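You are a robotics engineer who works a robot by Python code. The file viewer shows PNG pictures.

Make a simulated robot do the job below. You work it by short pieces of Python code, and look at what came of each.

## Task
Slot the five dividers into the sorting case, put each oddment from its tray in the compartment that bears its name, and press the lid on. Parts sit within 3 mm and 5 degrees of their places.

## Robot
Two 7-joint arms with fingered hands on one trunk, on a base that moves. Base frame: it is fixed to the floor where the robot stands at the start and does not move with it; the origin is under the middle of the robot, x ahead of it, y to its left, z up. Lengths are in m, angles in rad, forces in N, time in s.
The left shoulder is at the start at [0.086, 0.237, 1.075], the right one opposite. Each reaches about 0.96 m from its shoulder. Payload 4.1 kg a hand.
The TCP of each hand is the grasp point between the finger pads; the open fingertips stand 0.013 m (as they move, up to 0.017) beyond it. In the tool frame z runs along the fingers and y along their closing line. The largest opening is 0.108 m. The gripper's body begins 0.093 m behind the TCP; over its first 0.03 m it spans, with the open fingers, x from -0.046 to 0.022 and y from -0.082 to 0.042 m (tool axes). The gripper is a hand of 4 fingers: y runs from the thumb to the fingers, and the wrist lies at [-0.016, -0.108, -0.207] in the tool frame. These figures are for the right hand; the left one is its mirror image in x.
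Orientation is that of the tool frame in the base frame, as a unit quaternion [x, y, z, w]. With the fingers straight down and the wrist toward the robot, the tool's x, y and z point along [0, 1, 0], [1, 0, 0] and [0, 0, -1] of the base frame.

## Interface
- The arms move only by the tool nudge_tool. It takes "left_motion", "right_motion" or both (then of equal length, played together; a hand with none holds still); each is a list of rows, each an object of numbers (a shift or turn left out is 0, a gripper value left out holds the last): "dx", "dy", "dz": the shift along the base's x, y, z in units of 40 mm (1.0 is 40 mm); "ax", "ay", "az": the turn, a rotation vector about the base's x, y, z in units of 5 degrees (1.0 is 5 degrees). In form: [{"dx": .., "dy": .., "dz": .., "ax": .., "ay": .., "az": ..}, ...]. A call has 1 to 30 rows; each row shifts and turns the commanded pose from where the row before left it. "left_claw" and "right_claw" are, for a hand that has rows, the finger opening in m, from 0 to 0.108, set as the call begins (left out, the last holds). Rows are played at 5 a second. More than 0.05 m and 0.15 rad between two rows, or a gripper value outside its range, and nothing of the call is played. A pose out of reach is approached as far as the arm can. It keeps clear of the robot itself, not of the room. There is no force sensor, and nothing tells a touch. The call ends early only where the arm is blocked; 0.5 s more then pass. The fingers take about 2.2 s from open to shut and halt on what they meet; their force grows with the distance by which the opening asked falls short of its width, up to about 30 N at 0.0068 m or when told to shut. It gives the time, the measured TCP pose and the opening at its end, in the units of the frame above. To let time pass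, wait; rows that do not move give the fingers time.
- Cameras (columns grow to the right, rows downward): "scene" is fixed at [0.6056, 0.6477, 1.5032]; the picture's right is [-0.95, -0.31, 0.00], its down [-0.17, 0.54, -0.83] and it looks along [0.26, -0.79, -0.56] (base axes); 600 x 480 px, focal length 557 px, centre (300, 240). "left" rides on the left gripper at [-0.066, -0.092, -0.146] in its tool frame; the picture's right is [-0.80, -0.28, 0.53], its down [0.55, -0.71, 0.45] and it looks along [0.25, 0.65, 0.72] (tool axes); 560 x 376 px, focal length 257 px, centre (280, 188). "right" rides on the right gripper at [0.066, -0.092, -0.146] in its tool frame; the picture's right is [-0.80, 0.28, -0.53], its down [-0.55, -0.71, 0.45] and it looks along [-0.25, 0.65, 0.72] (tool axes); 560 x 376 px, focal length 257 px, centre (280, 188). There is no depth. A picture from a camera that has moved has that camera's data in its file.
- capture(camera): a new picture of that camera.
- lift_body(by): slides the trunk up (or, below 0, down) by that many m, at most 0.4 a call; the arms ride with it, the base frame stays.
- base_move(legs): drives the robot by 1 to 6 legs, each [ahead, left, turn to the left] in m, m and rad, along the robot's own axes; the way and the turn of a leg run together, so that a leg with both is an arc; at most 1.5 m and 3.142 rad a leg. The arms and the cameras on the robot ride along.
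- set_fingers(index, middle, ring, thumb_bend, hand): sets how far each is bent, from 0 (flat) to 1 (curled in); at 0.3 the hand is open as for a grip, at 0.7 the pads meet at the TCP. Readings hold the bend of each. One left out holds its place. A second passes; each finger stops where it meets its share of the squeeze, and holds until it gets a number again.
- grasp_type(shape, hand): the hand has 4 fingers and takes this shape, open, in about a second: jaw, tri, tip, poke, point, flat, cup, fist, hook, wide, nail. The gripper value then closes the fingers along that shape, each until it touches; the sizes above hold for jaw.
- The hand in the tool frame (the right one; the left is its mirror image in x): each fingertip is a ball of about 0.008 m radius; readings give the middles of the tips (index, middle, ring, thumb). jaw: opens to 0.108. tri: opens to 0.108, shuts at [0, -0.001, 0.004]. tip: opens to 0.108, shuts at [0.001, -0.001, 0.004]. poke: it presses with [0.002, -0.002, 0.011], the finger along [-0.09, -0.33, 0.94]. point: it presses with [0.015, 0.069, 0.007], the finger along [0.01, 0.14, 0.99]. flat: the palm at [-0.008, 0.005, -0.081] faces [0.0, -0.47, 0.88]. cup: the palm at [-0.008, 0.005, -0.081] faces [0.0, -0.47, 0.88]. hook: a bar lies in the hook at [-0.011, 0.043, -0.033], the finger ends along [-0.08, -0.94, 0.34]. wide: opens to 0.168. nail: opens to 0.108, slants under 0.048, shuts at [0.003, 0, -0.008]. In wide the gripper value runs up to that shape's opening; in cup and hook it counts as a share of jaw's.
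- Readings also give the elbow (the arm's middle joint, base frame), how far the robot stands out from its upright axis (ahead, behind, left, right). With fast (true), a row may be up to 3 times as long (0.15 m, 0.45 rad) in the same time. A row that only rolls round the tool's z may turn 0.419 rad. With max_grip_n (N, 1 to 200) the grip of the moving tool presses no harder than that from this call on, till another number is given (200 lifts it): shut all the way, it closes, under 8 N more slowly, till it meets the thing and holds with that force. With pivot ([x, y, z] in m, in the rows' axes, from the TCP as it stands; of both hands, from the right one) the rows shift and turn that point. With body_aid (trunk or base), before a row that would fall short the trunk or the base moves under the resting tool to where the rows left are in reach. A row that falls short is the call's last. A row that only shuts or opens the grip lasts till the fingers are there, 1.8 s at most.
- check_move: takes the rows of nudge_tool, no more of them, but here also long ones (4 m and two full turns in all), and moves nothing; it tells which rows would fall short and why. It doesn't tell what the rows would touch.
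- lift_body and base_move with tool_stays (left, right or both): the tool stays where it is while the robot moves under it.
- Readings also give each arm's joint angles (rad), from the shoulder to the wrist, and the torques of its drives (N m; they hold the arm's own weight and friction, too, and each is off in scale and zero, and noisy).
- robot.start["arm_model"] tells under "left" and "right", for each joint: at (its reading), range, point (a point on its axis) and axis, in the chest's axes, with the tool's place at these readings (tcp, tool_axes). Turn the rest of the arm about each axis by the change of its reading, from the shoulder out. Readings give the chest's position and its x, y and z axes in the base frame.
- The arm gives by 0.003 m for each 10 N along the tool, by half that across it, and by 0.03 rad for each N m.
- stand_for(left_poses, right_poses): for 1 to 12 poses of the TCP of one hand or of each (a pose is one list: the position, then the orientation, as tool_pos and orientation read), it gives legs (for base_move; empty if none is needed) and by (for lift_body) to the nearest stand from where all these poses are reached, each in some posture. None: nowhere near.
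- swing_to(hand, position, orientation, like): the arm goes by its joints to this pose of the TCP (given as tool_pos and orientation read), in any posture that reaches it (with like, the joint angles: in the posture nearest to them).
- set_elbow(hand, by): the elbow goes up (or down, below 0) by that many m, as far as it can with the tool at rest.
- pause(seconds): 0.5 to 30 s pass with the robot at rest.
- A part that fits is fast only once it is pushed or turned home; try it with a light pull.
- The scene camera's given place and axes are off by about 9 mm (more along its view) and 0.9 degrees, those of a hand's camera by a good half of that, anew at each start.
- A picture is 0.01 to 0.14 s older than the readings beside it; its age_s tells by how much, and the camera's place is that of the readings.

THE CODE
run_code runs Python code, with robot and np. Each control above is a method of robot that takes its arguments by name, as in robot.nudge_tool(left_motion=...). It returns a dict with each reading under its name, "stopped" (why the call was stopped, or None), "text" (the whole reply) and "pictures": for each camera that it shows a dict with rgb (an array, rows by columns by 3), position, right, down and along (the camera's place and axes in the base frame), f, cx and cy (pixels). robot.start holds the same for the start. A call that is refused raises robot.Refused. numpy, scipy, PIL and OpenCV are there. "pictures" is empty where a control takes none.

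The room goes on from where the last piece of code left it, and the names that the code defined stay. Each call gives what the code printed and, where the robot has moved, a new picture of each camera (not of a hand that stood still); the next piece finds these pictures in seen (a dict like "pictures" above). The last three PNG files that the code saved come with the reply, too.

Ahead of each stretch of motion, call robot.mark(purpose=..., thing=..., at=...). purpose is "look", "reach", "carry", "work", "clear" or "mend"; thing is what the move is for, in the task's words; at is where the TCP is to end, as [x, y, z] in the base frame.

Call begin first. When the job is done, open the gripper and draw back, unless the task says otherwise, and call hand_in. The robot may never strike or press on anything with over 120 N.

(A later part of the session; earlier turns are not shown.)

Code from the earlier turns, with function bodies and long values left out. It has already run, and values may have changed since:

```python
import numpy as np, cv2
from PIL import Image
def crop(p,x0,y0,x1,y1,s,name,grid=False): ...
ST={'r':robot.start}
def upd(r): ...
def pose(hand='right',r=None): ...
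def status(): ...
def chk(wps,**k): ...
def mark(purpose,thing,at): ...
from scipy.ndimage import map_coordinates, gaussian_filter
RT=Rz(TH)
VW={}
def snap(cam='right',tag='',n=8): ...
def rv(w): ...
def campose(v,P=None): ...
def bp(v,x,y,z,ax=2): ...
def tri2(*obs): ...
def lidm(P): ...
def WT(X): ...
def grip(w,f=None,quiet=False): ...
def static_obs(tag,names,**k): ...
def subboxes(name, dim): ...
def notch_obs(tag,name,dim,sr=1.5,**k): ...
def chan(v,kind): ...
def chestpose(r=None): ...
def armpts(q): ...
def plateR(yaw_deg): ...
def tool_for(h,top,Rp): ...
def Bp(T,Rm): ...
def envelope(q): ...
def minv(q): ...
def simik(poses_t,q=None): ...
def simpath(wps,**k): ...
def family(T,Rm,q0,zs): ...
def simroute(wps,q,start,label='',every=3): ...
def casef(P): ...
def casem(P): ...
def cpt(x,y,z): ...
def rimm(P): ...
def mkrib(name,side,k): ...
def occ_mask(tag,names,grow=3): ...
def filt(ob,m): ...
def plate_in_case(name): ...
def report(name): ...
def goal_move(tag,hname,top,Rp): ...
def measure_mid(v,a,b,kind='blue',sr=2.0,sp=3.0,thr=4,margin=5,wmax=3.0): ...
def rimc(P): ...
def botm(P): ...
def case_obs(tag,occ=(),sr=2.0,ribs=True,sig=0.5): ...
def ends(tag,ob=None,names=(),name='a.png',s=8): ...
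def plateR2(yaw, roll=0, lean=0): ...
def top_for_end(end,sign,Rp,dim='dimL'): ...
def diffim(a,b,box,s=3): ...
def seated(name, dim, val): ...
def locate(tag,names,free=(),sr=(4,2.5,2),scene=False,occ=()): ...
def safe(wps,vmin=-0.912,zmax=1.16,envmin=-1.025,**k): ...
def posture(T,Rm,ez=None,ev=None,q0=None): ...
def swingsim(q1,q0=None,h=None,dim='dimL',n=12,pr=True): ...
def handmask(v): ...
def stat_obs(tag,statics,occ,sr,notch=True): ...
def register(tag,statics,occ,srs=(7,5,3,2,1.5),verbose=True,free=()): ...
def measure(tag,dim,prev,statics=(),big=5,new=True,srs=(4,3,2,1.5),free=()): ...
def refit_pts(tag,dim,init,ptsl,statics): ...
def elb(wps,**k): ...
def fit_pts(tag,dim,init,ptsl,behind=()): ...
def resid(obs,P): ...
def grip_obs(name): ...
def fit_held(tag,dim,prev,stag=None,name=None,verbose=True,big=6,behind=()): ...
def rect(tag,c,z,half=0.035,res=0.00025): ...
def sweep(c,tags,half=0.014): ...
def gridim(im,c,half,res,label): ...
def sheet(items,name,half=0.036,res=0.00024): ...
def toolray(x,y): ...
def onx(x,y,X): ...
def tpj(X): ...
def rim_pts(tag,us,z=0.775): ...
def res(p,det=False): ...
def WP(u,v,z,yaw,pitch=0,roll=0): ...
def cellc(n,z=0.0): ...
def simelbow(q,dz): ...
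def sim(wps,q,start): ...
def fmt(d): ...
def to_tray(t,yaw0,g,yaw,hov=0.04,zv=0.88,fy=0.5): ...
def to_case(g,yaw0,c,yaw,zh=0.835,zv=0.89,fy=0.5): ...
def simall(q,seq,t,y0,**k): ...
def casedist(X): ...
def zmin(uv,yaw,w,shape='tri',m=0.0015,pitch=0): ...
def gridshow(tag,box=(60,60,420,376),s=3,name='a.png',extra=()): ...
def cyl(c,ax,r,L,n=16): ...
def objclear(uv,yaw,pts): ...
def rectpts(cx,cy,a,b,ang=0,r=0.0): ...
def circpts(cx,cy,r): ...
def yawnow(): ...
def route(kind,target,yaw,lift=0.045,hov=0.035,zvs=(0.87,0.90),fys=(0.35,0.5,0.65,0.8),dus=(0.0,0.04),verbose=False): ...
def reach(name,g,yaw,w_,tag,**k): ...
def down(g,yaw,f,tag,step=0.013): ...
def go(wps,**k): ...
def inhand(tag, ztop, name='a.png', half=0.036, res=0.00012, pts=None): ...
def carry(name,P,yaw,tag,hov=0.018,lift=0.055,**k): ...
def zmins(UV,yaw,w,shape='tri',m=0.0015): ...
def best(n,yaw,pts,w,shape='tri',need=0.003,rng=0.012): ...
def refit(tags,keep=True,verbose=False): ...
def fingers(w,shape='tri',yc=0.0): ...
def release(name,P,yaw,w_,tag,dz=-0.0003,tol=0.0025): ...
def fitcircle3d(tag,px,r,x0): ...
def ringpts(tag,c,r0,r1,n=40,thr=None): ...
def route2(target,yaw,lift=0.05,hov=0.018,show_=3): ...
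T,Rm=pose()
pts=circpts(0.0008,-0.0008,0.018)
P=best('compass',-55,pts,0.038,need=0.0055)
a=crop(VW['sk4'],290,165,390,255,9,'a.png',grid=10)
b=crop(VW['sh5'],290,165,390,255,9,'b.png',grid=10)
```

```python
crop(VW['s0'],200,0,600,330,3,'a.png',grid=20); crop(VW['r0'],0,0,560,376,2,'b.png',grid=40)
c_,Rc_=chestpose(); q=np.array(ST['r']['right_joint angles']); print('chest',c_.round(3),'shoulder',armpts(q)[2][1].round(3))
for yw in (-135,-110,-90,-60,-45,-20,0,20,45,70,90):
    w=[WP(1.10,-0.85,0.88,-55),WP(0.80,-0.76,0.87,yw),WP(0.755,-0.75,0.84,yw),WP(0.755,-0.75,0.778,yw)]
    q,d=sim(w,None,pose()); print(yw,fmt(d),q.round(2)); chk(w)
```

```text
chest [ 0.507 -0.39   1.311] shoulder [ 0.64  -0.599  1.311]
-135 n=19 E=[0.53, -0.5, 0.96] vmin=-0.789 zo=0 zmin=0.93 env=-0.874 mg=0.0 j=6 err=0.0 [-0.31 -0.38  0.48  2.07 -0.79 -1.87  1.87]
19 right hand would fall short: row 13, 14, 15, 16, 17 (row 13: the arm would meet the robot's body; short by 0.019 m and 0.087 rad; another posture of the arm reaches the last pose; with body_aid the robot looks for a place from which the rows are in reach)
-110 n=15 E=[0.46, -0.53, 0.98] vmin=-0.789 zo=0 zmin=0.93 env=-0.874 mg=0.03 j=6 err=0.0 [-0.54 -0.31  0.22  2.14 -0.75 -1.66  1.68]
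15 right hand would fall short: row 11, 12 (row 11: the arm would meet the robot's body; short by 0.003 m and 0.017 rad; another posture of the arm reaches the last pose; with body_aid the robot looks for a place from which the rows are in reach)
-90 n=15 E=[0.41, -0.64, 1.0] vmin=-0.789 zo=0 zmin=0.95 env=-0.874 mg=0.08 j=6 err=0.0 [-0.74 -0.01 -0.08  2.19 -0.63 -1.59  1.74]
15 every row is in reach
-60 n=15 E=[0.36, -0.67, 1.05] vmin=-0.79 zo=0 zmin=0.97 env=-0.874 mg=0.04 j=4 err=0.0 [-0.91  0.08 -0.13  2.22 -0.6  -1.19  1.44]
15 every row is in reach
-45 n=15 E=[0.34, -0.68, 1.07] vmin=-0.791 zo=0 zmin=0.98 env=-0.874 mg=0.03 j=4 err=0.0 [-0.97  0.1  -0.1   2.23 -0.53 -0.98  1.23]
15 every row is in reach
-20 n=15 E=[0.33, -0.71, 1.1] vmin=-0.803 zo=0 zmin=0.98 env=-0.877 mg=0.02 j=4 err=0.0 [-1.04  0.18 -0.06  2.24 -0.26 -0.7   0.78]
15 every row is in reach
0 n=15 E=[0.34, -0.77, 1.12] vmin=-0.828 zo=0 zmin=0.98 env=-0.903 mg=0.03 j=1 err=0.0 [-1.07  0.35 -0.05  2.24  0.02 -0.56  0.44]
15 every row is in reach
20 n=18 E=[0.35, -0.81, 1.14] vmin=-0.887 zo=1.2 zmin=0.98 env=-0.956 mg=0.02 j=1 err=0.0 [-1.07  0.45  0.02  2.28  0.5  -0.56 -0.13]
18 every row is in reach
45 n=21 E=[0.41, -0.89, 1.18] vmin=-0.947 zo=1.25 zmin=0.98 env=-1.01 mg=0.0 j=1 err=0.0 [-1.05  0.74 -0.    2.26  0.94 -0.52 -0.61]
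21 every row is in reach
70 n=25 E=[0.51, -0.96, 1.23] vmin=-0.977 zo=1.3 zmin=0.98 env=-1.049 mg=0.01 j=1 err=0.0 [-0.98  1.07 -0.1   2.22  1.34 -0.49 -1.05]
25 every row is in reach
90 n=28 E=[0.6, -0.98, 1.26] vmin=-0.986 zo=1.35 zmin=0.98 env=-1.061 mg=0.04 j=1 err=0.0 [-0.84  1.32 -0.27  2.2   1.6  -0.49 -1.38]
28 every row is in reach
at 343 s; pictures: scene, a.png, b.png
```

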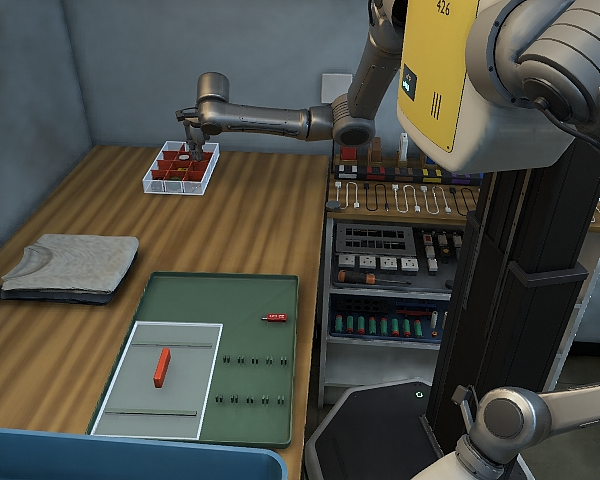

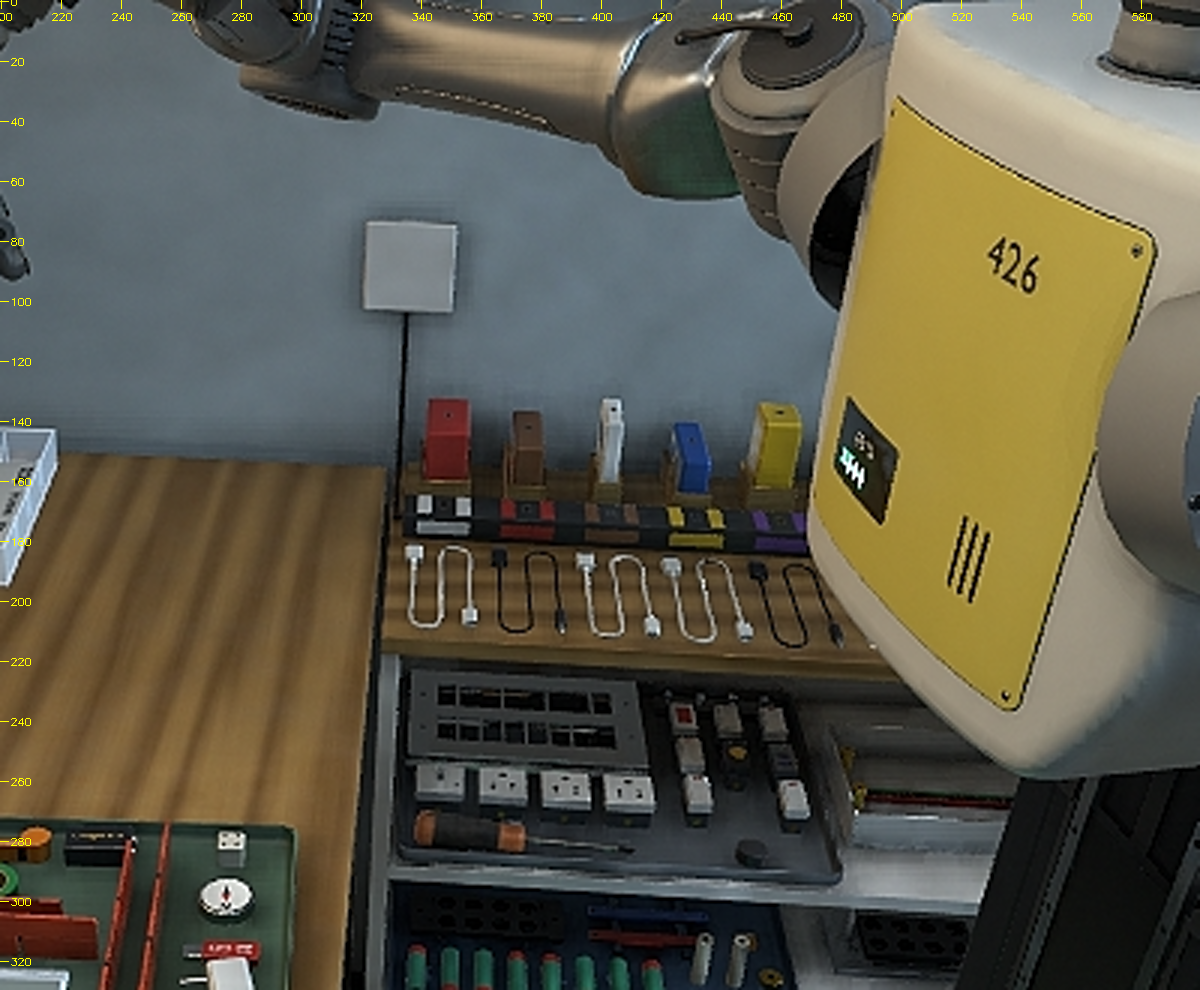

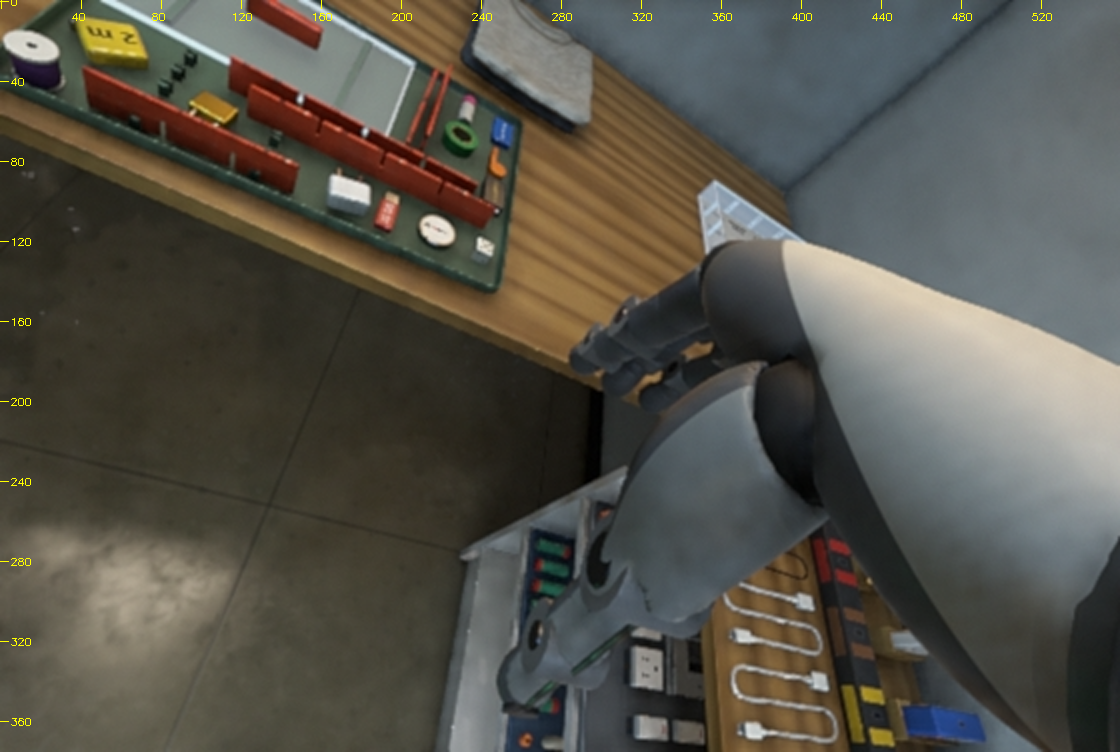

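```python
for a,b in (((370.5,317.5),(417,208)),((402,301),(394.5,187.5)),((409.5,340.5),(423,188.5)),((374,365.5),(447,210))):
    print(tri2(('r0',*a),('s0',*b)))
T,Rm=pose()
w=[(T+[0,0,0.018],Rm),WP(0.95,-0.81,0.852,-55),WP(0.775,-0.765,0.84,-50)]
q,d=sim(w,None,pose()); print(fmt(d),q.round(2))
mark('mend','compass',w[-1][0])
if safe(w) and chk(w):
    go(w,claw=0.046); snap('right','k5'); snap('scene','sk5'); crop(VW['k5'],120,130,400,376,4,'a.png',grid=20)
```

```text
(array([ 0.5425, -0.7589,  0.7697]), [[-0.4, 0.2], [-0.2, -0.3]])
(array([ 0.5932, -0.8707,  0.7655]), [[-0.8, 0.3], [-0.2, -0.7]])
(array([ 0.5165, -0.8733,  0.7656]), [[-0.8, 0.4], [-0.2, -0.6]])
(array([ 0.4657, -0.7612,  0.7661]), [[0.2, -0.2], [0.1, 0.2]])
n=12 E=[0.36, -0.71, 1.06] vmin=-0.789 zo=0 zmin=0.97 env=-0.878 mg=0.1 j=4 err=0.0 [-0.93  0.18 -0.08  2.41 -0.44 -1.24  1.23]
  sim elbow vmin -0.789 zmax 1.06 zmin 0.97 env -0.878 end [ 0.36 -0.71  1.06] [-0.93  0.18 -0.08  2.41 -0.44 -1.24  1.23] OK
12 every row is in reach
t 346.0 uvz [ 0.7732 -0.7625  0.8409] yaw -49.75 tilt [ 0.  0. -0.] w 0.0447 q [-0.948, 0.209, -0.099, 2.416, -0.449, -1.236, 1.272] elbow [ 0.36 -0.73  1.07] chest z 1.3113
  tips [[0.0087, 0.0299, 0.004], [-0.0105, 0.0304, 0.0039], [-0.0272, -0.0068, -0.0598], [-0.0029, -0.0313, 0.003]] bend [0.53, 0.53, 0.95, 0.54] tq [-9.93, 5.11, 1.7, 7.55, -1.57, 0.22, 0.01]
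  err mm [-1.8  2.5  0.9] deg [0.   0.   0.25]
at 346 s; pictures: scene, right, a.png
```

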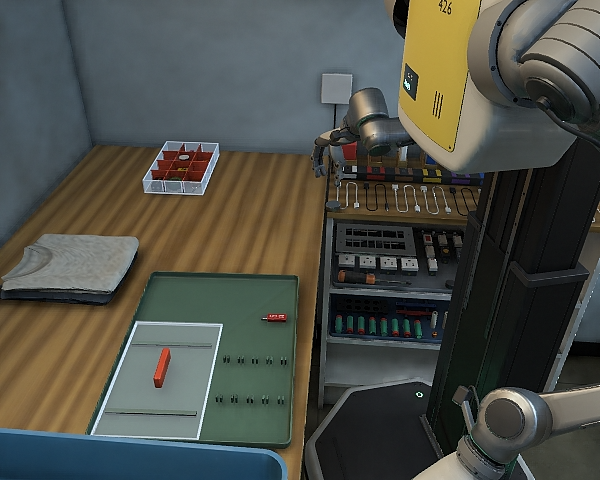

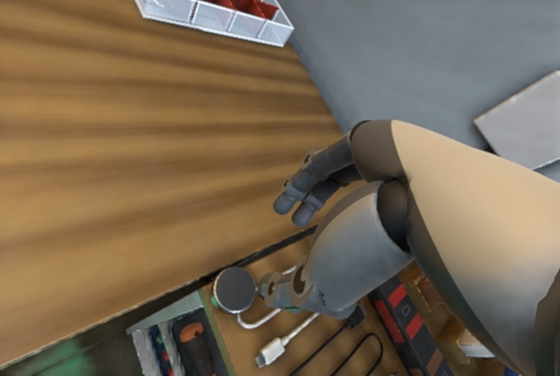

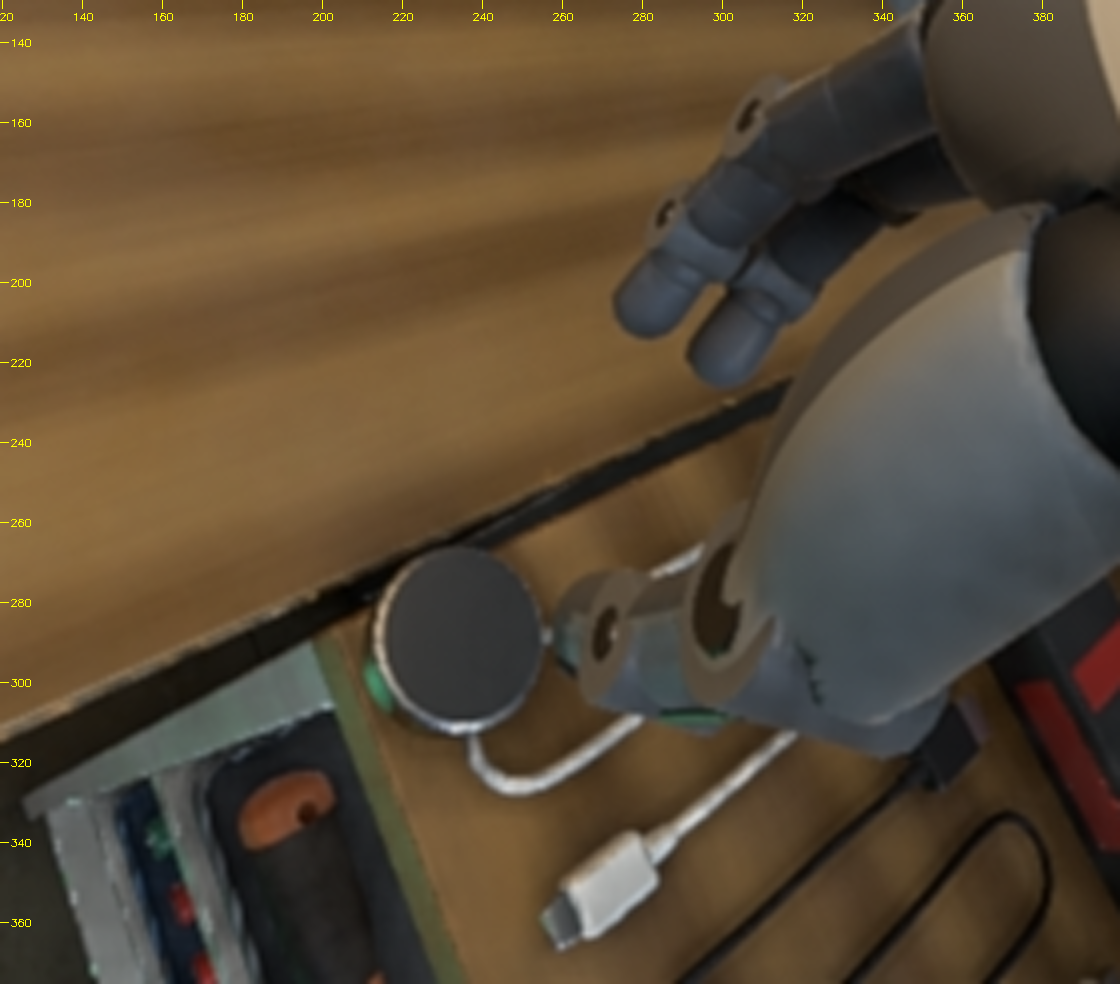

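```python
print('centre',tri2(('k5',234.6,289.2),('sk5',332.6,203.6)))
print('corner',tri2(('k5',202.5,286.5),('sk5',326.8,211.5)))
print('bend',tri2(('k5',243,324.5),('sk5',344.3,207.6)))
print('plug',tri2(('k5',273,348),('sk5',355.5,203.3)))
def edgepts(tag,c,r0,r1,angs,sign):
    g=VW[tag]['rgb'].astype(np.float32).mean(2); o=[]
    for a in np.radians(angs):
        rs=np.arange(r0,r1,0.1); xs=c[0]+rs*np.cos(a); ys=c[1]+rs*np.sin(a); p=cv2.remap(g,xs[None].astype(np.float32),ys[None].astype(np.float32),cv2.INTER_CUBIC)[0]
        k=np.argmax(sign*np.gradient(gaussian_filter(p,4))); o.append((xs[k],ys[k]))
    return np.array(o)
px=edgepts('k5',(234.6,289.2),16,25,np.r_[np.arange(-75,200,10)],1)
for r_ in (0.017,0.0175,0.018):
    x,e=fitcircle3d('k5',px,r_,np.r_[0.755,-0.745,0.775,0,0]); n=rv(np.r_[x[3:5],0])@np.array([0,0,1.]); print(r_,x[:3].round(4),n.round(2),round(e,2))
ims=[gridim(np.clip(rect(t,(0.752,-0.752),z,0.048,0.00016)[0]*1.4,0,255).astype(np.uint8),(0.752,-0.752),0.048,0.00016,'%s %.3f'%(t,z)) for z in (0.763,0.7735) for t in ('k5','sk5')]
Image.fromarray(np.vstack([np.hstack(ims[:2]),np.hstack(ims[2:])])).save('a.png'); print(campose(VW['k5'])[0])
```

```text
centre (array([ 0.7564, -0.7471,  0.7747]), [[0.0, 0.1], [-0.0, 0.0]])
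corner (array([ 0.7698, -0.7273,  0.7624]), [[0.1, 0.3], [-0.1, -0.0]])
bend (array([ 0.7266, -0.747 ,  0.7648]), [[0.4, 0.6], [-0.2, 0.0]])
plug (array([ 0.6987, -0.7612,  0.7708]), [[0.6, 0.6], [-0.2, 0.1]])
0.017 [ 0.7571 -0.7475  0.7763] [0.07 0.06 1.  ] 0.15
0.0175 [ 0.7568 -0.7504  0.77  ] [0.07 0.06 1.  ] 0.16
0.018 [ 0.7566 -0.7533  0.7637] [0.07 0.06 1.  ] 0.16
[ 0.7655 -0.6488  0.9903]
at 346 s; pictures: a.png
```

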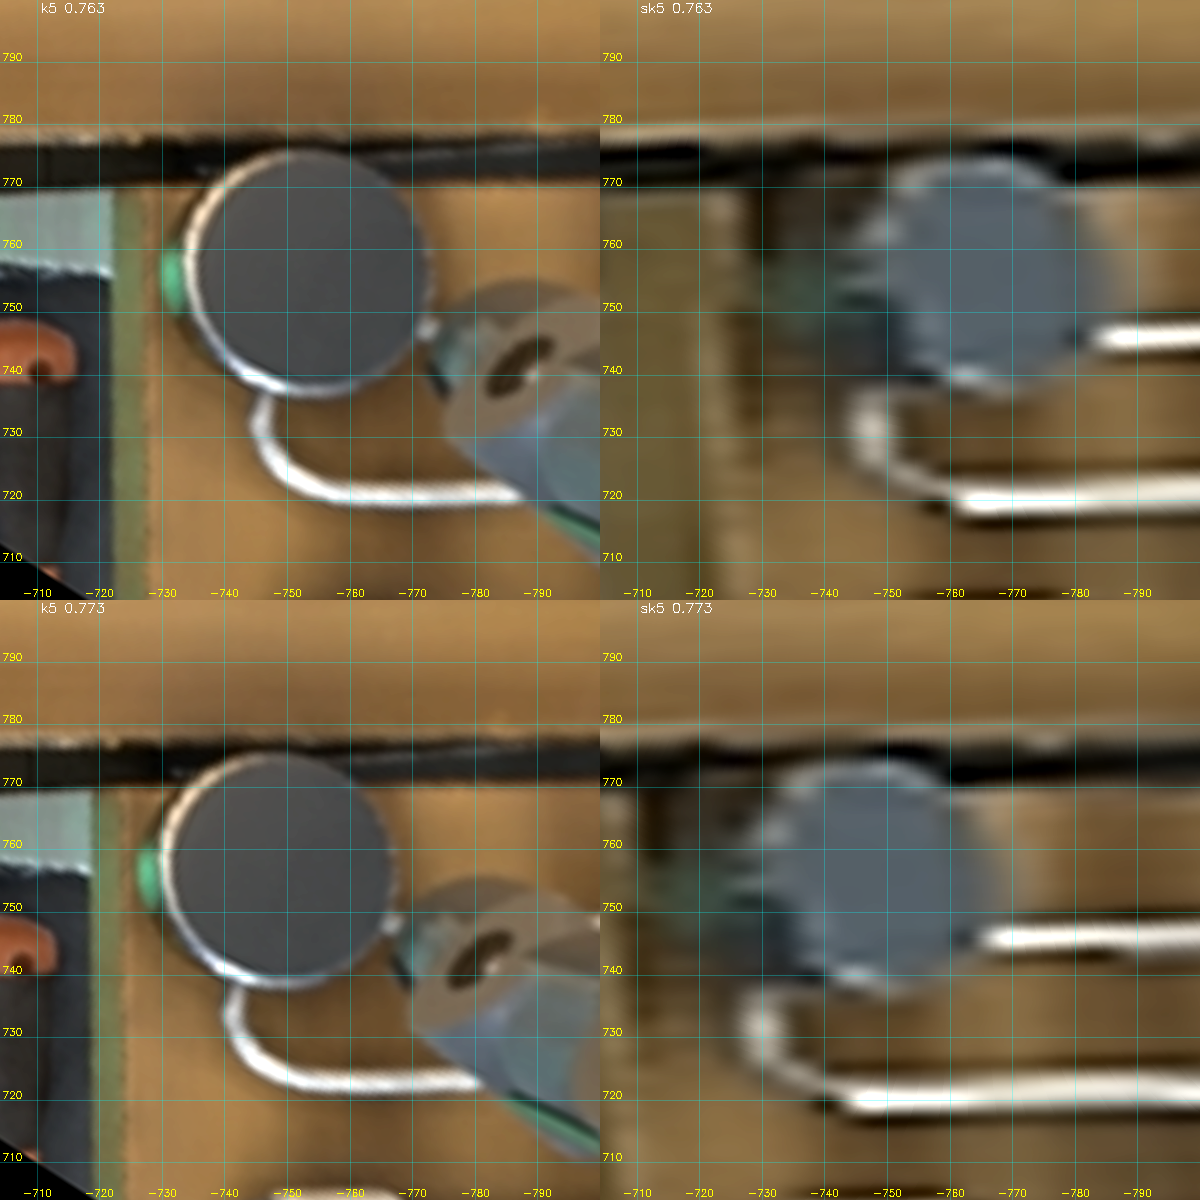

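```python
g=np.array([0.7566,-0.7473,0.7745]); YW=(-72,-2,-2)
w=[WP(g[0]+0.003,g[1]-0.002,0.818,*YW),WP(g[0],g[1],0.798,*YW)]
q,d=sim(w+[WP(*g,*YW)],None,pose()); print(fmt(d),q.round(2))
mark('mend','compass',RT@g)
if chk(w+[WP(*g,*YW)]):
    go(w,step=0.02); snap('right','k6')
    ims=[gridim(np.clip(rect(t,(0.752,-0.752),0.7747,0.048,0.00016)[0]*1.4,0,255).astype(np.uint8),(0.752,-0.752),0.048,0.00016,t) for t in ('k5','k6')]
    Image.fromarray(np.hstack(ims)).save('a.png')
```

```text
n=7 E=[0.38, -0.63, 1.02] vmin=-0.714 zo=0 zmin=1.02 env=-0.789 mg=0.11 j=4 err=0.0 [-0.82 -0.03 -0.1   2.18 -0.69 -1.36  1.51]
7 every row is in reach
t 348.3 uvz [ 0.7566 -0.7473  0.7982] yaw -72.00 tilt [-1.97 -1.87  0.03] w 0.0447 q [-0.833, 0.215, -0.255, 2.269, -0.62, -1.539, 1.707] elbow [ 0.39 -0.72  1.04] chest z 1.3101
  tips [[0.0087, 0.0299, 0.004], [-0.0105, 0.0304, 0.0039], [-0.0272, -0.0068, -0.0598], [-0.0029, -0.0313, 0.003]] bend [0.53, 0.53, 0.95, 0.54] tq [-8.45, 4.62, 1.43, 7.43, -1.63, -0.23, -0.03]
  err mm [-0.   0.   0.2] deg [ 0.06 -0.12  0.  ]
at 348 s; pictures: scene, right, a.png
```

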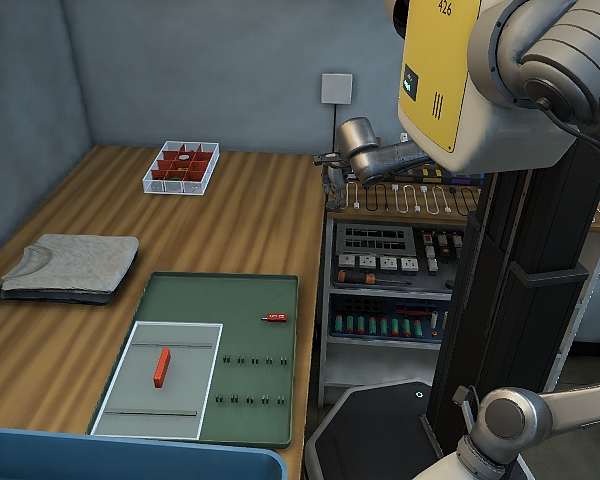

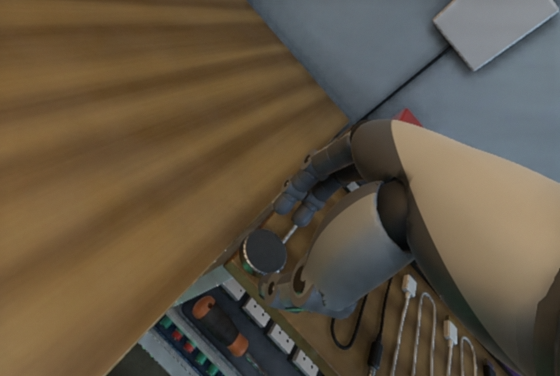

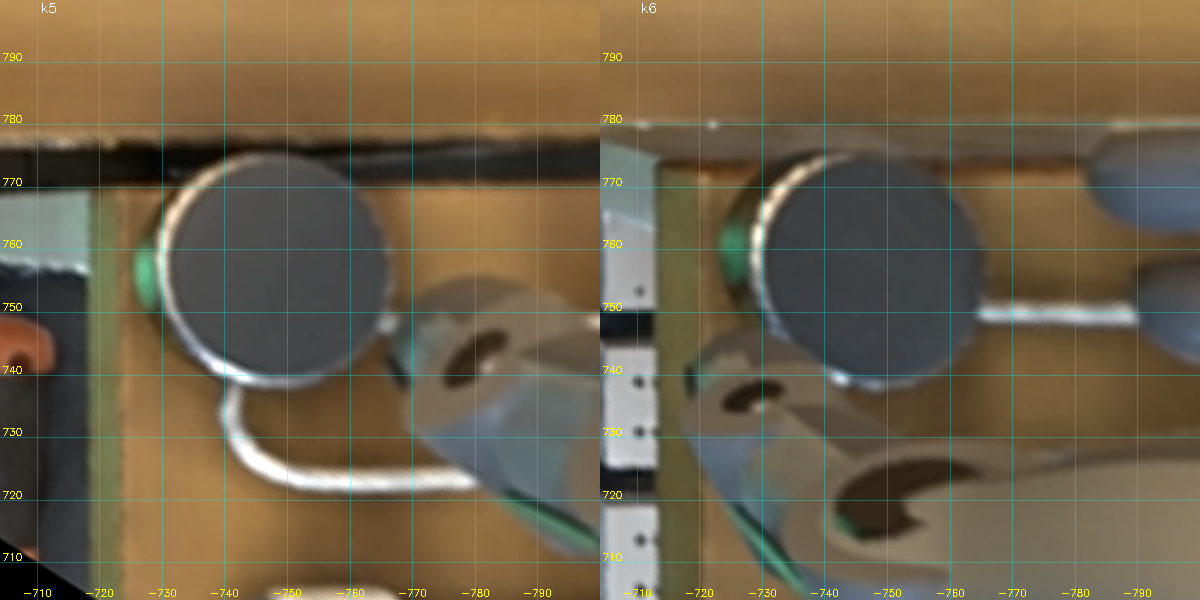

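```python
go([WP(g[0],g[1],0.7741,*YW)],step=0.008); snap('right','k7'); inhand('k7',0.0)
```

```text
t 349.6 uvz [ 0.759  -0.7466  0.7734] yaw -72.00 tilt [-1.97 -1.87  0.03] w 0.0447 q [-0.82, 0.211, -0.257, 2.192, -0.625, -1.489, 1.747] elbow [ 0.39 -0.72  1.04] chest z 1.31
  tips [[0.0087, 0.0299, 0.004], [-0.0105, 0.0304, 0.0039], [-0.0272, -0.0068, -0.0598], [-0.0029, -0.0313, 0.003]] bend [0.53, 0.53, 0.95, 0.54] tq [-8.86, 4.21, 1.36, 7.42, -1.64, -0.2, 0.04]
  err mm [ 2.4  0.7 -0.7] deg [ 0.06 -0.12  0.  ]
at 350 s; pictures: scene, right, a.png
```

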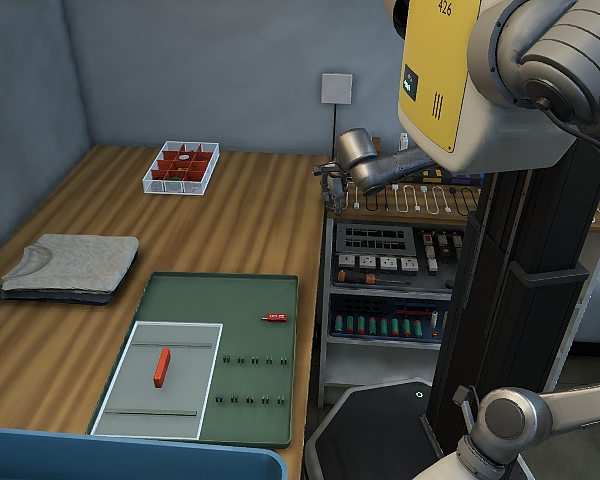

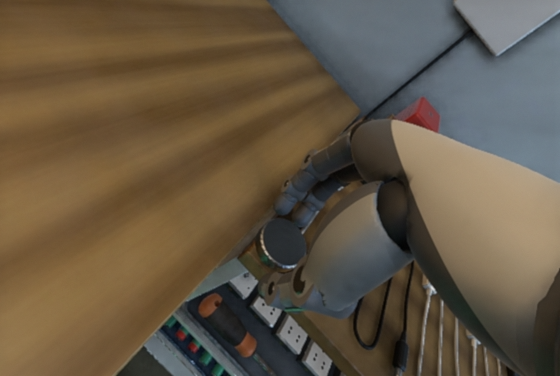

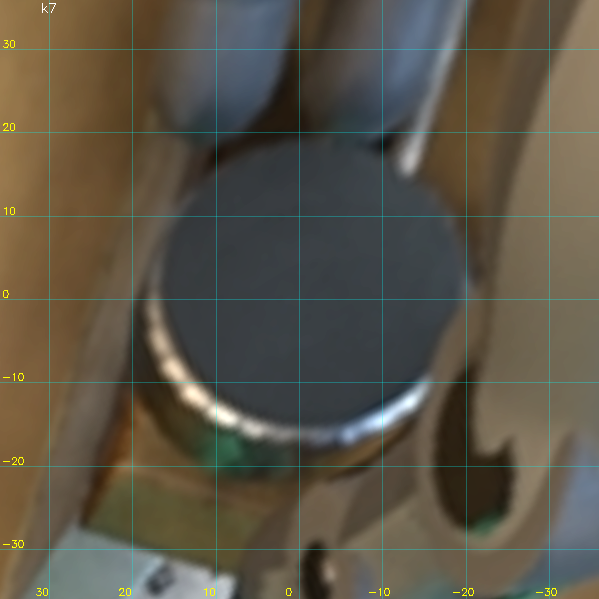

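```python
grip(0,4); snap('right','k8')
print('w',ST['r']['right_grip_width'])
if 0.028<ST['r']['right_grip_width']<0.038:
    T,Rm=pose(); go([(T+[0,0,0.012],Rm)],step=0.006); snap('right','k9')
    Image.fromarray(np.hstack([inhand('k8',-0.0013,None),inhand('k9',-0.0013,None)])).save('a.png')
```

```text
t 350.7 uvz [ 0.7588 -0.7467  0.7735] yaw -72.00 tilt [-1.97 -1.87  0.03] w 0.0339 q [-0.82, 0.211, -0.257, 2.192, -0.625, -1.489, 1.747] elbow [ 0.39 -0.72  1.04] chest z 1.31
  tips [[0.0095, 0.0246, 0.0037], [-0.0104, 0.0256, 0.0043], [-0.026, -0.0065, -0.0619], [-0.001, -0.0228, 0.0026]] bend [0.57, 0.57, 0.96, 0.57] tq [-8.4, 4.38, 1.12, 6.92, -1.69, -0.2, 0.0]
w 0.0339
t 351.8 uvz [ 0.7575 -0.7464  0.7852] yaw -72.00 tilt [-1.97 -1.87  0.03] w 0.0349 q [-0.824, 0.211, -0.253, 2.229, -0.623, -1.515, 1.723] elbow [ 0.39 -0.72  1.04] chest z 1.31
  tips [[0.0088, 0.0245, 0.0035], [-0.01, 0.0242, 0.0041], [-0.0268, -0.006, -0.0673], [-0.0012, -0.0242, 0.0035]] bend [0.57, 0.58, 1.0, 0.57] tq [-8.25, 4.38, 1.47, 7.54, -1.61, -0.32, -0.02]
  err mm [-1.3  0.3 -0.3] deg [0. 0. 0.]
at 352 s; pictures: scene, right, a.png
```

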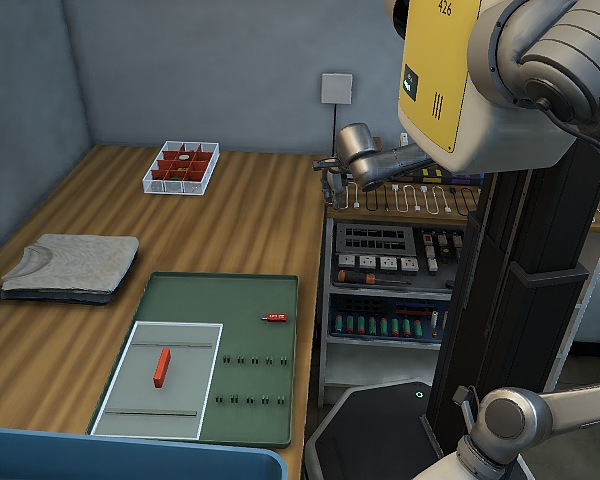

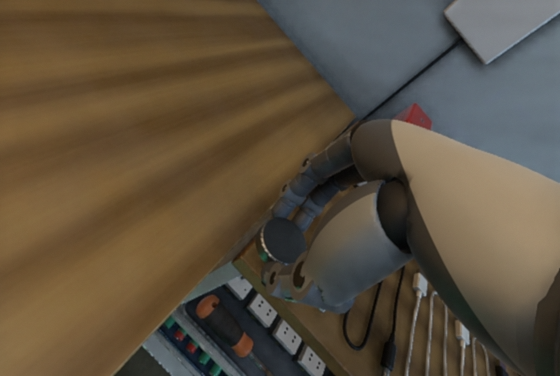

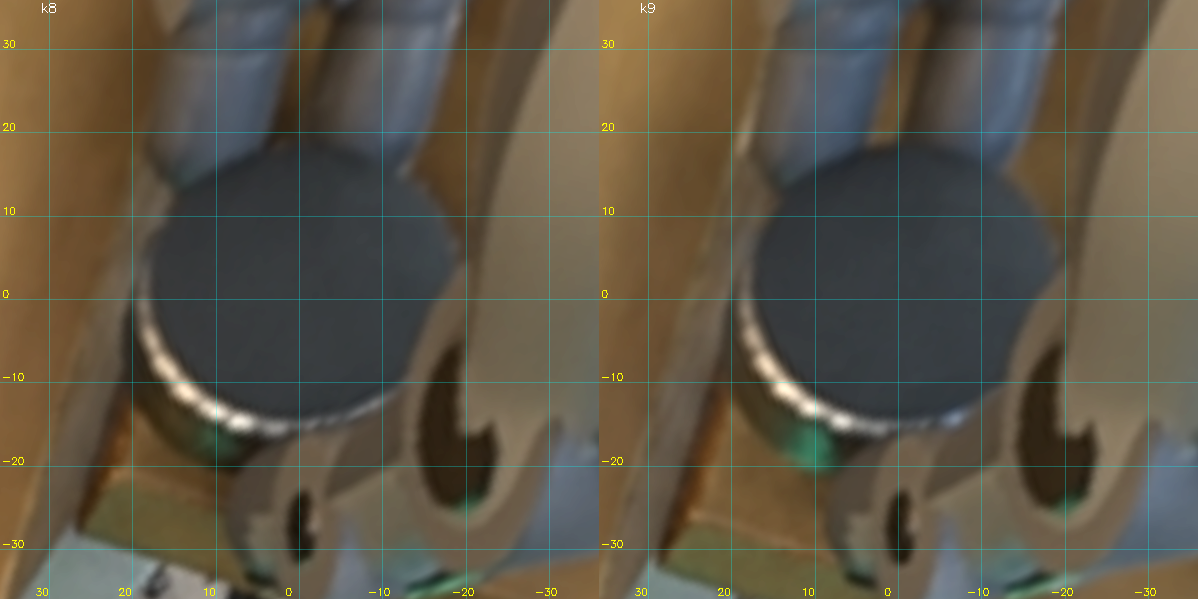

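```python
pts=circpts(-0.0005,0.001,0.018)
P=best('compass',-62,pts,0.039,need=0.0055)
mark('carry','compass',RT@P)
w=[WP(0.80,-0.76,0.795,-70,-1.5,-1.5),WP(0.98,-0.82,0.798,-65,-0.5,0)]
if safe(w) and chk(w):
    go(w,step=0.03); snap('right','k10')
    Image.fromarray(np.hstack([inhand('k9',-0.0013,None,pts=pts),inhand('k10',-0.0013,None,pts=pts)])).save('a.png')
snap('scene','sk10'); a=crop(VW['sk10'],290,165,390,255,6,'b.png'); b=crop(VW['sh5'],290,165,390,255,6,'b.png'); Image.fromarray(np.hstack([b,a])).save('b.png')
```

```text
compass yaw -62 max clear 6.2 -> clear 6.2 z 0.8134 at [ 1.1293 -0.8647]
  sim elbow vmin -0.787 zmax 1.03 zmin 0.98 env -0.862 end [ 0.59 -0.79  0.98] [-0.34  0.46  0.    1.98 -0.2  -1.57  1.5 ] OK
8 every row is in reach
t 354.9 uvz [ 0.9808 -0.8203  0.7974] yaw -65.22 tilt [-0.72 -0.01  0.  ] w 0.0323 q [-0.349, 0.457, -0.003, 1.986, -0.211, -1.569, 1.504] elbow [ 0.59 -0.79  0.98] chest z 1.31
  tips [[0.0088, 0.0245, 0.0035], [-0.01, 0.0242, 0.0041], [-0.0268, -0.006, -0.0673], [-0.0012, -0.0242, 0.0035]] bend [0.57, 0.58, 1.0, 0.59] tq [1.03, 10.34, 4.18, 6.91, -1.77, -0.06, -0.04]
  err mm [ 0.8 -0.3 -0.6] deg [-0.21 -0.09 -0.22]
at 355 s; pictures: scene, right, a.png, b.png
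```

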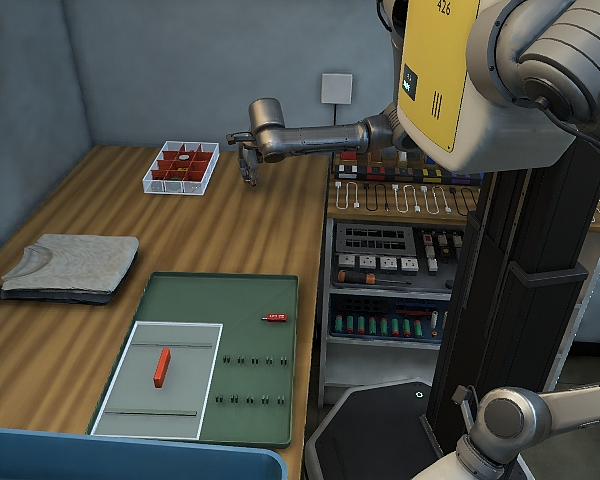

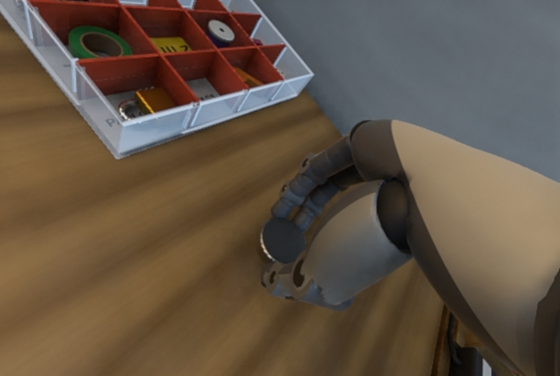

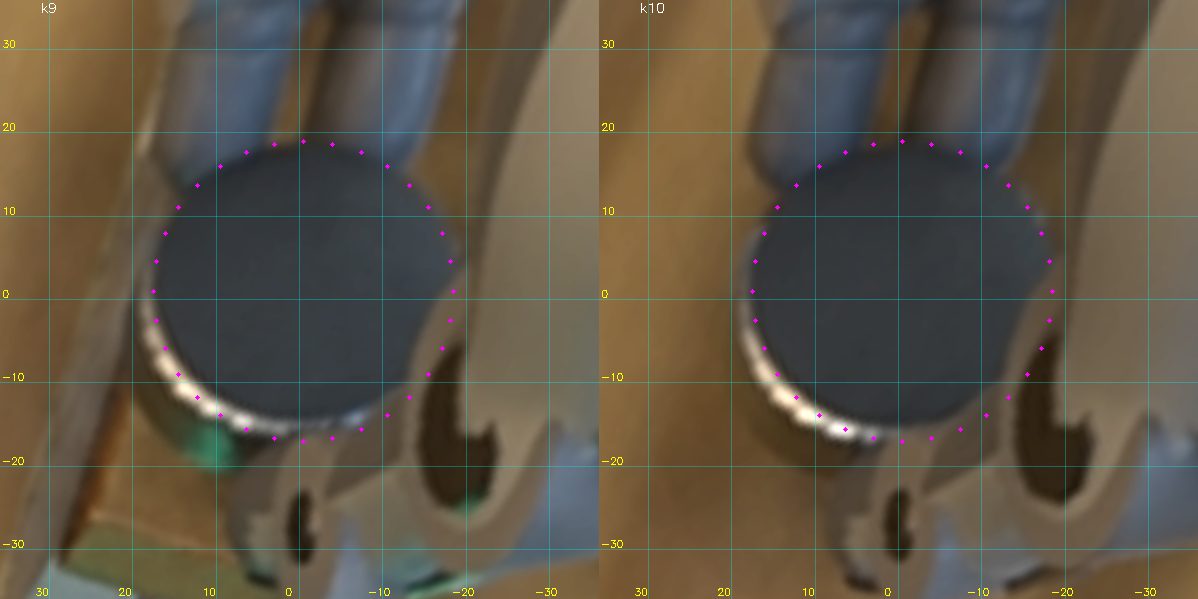

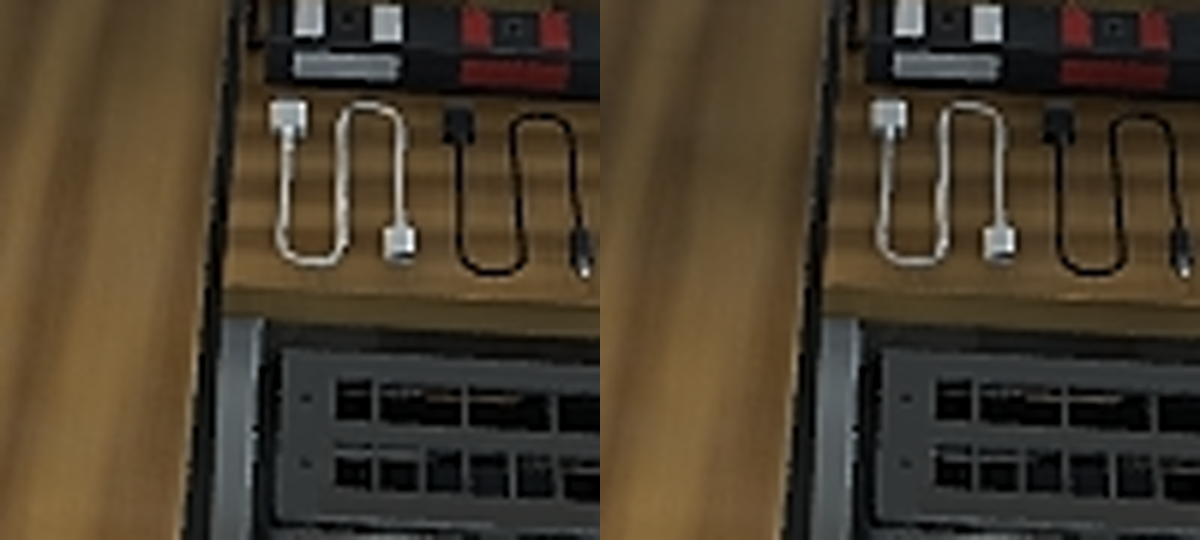

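```python
w=[WP(1.035,-0.84,0.832,-63),WP(P[0],P[1],0.829,-62)]
if safe(w) and chk(w):
    go(w,step=0.03,blend=0.02); snap('right','k11'); refit(['k11']); inhand('k11',-0.0013,pts=pts,name='b.png')
    if ST['r']['right_grip_width']>0.03:
        P=best('compass',-62,pts,0.040,need=0.0055)
        release('compass',P,-62,0.041,'k12',dz=-0.0003,tol=0.0028)
```

```text
sim elbow vmin -0.808 zmax 1.00 zmin 0.98 env -0.883 end [ 0.73 -0.81  1.  ] [-0.02  0.62  0.04  1.65 -0.01 -1.52  1.38] OK
7 every row is in reach
t 357.0 uvz [ 1.1299 -0.8655  0.8275] yaw -62.28 tilt [ 0.15 -0.07 -0.  ] w 0.0323 q [-0.028, 0.623, 0.045, 1.656, -0.009, -1.52, 1.382] elbow [ 0.73 -0.81  1.  ] chest z 1.3099
  tips [[0.0101, 0.0255, 0.0043], [-0.01, 0.0242, 0.0041], [-0.0268, -0.006, -0.0673], [-0.0012, -0.0242, 0.0035]] bend [0.58, 0.58, 1.0, 0.59] tq [8.2, 14.89, 6.16, 6.71, -1.78, 0.18, 0.05]
  err mm [ 0.6 -0.8 -1.5] deg [ 0.1   0.13 -0.28]
['k11'] case shift mm [-1.4 -0.  -0. ] deg -0.06
compass yaw -62 max clear 6.2 -> clear 6.2 z 0.8134 at [ 1.1291 -0.8642]
t 358.9 uvz [ 1.1283 -0.8646  0.8144] yaw -61.66 tilt [ 0.15 -0.07 -0.  ] w 0.0325 q [-0.031, 0.613, 0.035, 1.627, -0.021, -1.48, 1.388] elbow [ 0.73 -0.8   1.  ] chest z 1.3099
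  tips [[0.01, 0.0237, 0.0042], [-0.01, 0.0242, 0.0041], [-0.0268, -0.006, -0.0673], [-0.0021, -0.0244, 0.0024]] bend [0.58, 0.58, 1.0, 0.59] tq [8.84, 15.35, 5.89, 6.07, -1.62, 0.11, 0.03]
  err mm [-0.8 -0.4  1.3] deg [0.1  0.13 0.34]
t 360.4 uvz [ 1.1286 -0.8645  0.8145] yaw -61.66 tilt [ 0.15 -0.07 -0.  ] w 0.0392 q [-0.031, 0.613, 0.035, 1.627, -0.021, -1.48, 1.388] elbow [ 0.73 -0.8   1.  ] chest z 1.3099
  tips [[0.0102, 0.026, 0.0039], [-0.0097, 0.0279, 0.0036], [-0.0265, -0.0075, -0.0612], [-0.0024, -0.0293, 0.0036]] bend [0.55, 0.54, 0.96, 0.56] tq [8.51, 14.77, 5.76, 6.52, -1.66, 0.15, 0.04]
at 360 s; pictures: scene, right, b.png, a.png
```

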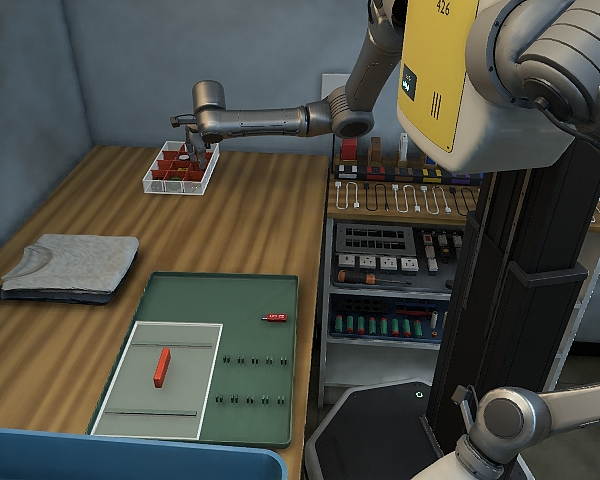

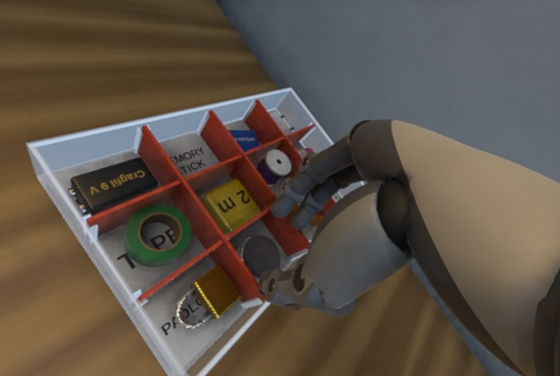

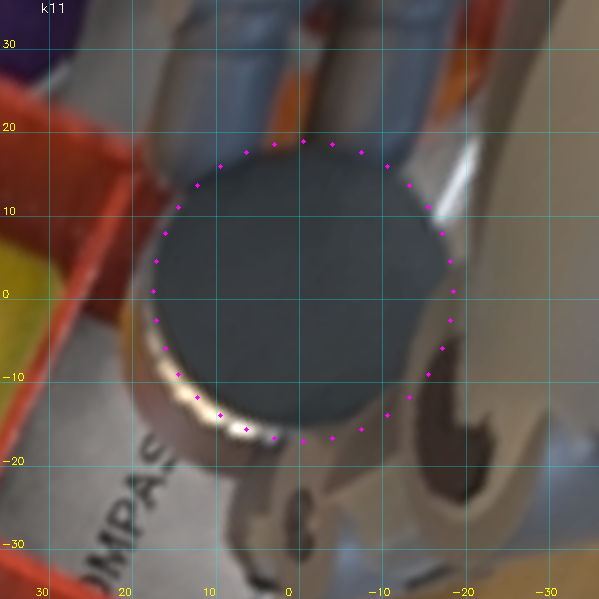

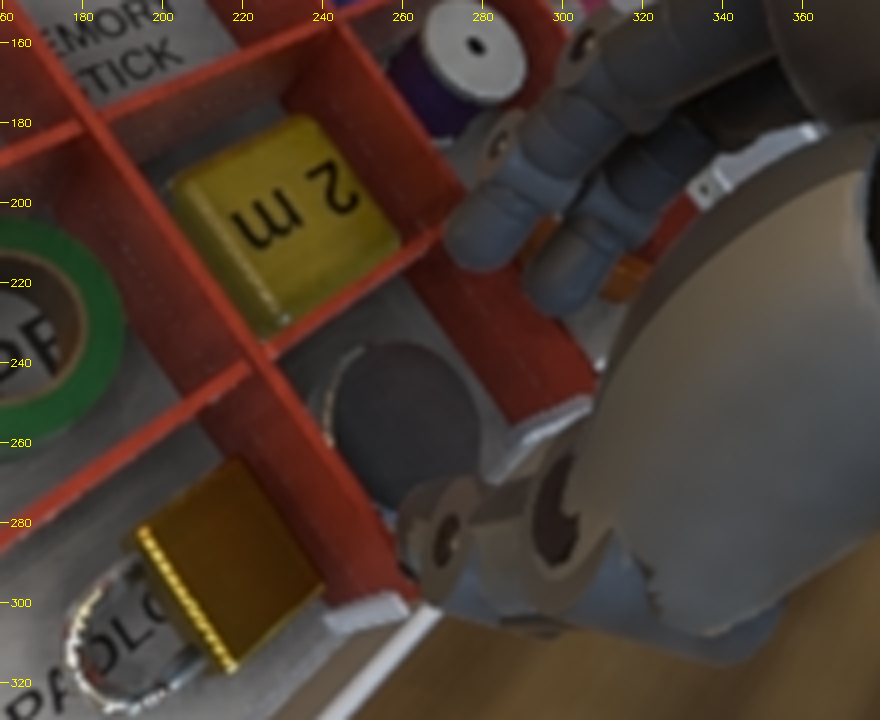

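```python
T,Rm=pose(); go([(T+[0,0,0.04],Rm)],step=0.02,quiet=True)
g=np.array([0.8510,-0.3148,0.7702]); mark('reach','memory stick',RT@g)
upd(robot.grasp_type(shape='nail',hand='right')); status()
if reach('memory stick',g,93.4,0.027,'s1',hov=0.03,lift=0.012):
    snap('scene','ss1')
    sheet([('usb',(0.853,-0.314),0.774,['s1','e2','k1','S2e2'])],'b.png',half=0.036)
    a=crop(VW['s1'],210,130,390,310,4,'a.png',grid=20); b=crop(VW['ss1'],245,255,305,335,9,'a.png'); Image.fromarray(np.clip(np.hstack([a,b])*1.3,0,255).astype(np.uint8)).save('a.png')
```

```text
t 362.7 uvz [ 1.1294 -0.8646  0.8551] yaw -61.66 tilt [ 0.15 -0.07 -0.  ] w 0.1036 q [-0.028, 0.646, 0.065, 1.721, 0.017, -1.58, 1.36] elbow [ 0.73 -0.81  1.  ] chest z 1.3108
  tips [[0.0015, 0.0585, 0.0033], [-0.009, -0.004, -0.0491], [-0.0266, -0.0073, -0.0601], [-0.0075, -0.0609, 0.003]] bend [0.31, 0.92, 0.95, 0.3] tq [8.67, 15.64, 5.81, 6.35, -1.61, 0.15, 0.01]
(0.87, 0.5, 0.04) n=26 E=[0.81, -0.76, 1.0] vmin=-0.861 zo=1.03 zmin=1.0 env=-0.935 mg=0.17 j=4 err=0.0
  sim elbow vmin -0.861 zmax 1.03 zmin 1.00 env -0.936 end [ 0.81 -0.76  1.  ] [ 0.25  0.63 -1.13  2.19  0.5  -1.03 -0.02] OK
26 every row is in reach
t 369.1 uvz [ 0.8512 -0.3143  0.8002] yaw 93.75 tilt [0.11 0.02 0.  ] w 0.0266 q [0.257, 0.639, -1.14, 2.201, 0.499, -1.035, -0.019] elbow [ 0.81 -0.76  1.  ] chest z 1.3103
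  tips [[0.0018, 0.0207, -0.0081], [-0.0101, -0.0043, -0.0509], [-0.0266, -0.0073, -0.0601], [0.0002, -0.0219, -0.0081]] bend [0.7, 0.93, 0.95, 0.29] tq [9.6, 5.1, 4.67, 7.79, -0.85, 0.65, 0.02]
  err mm [0.2 0.5 0. ] deg [-0.11  0.01  0.35]
at 369 s; pictures: scene, right, b.png, a.png
```

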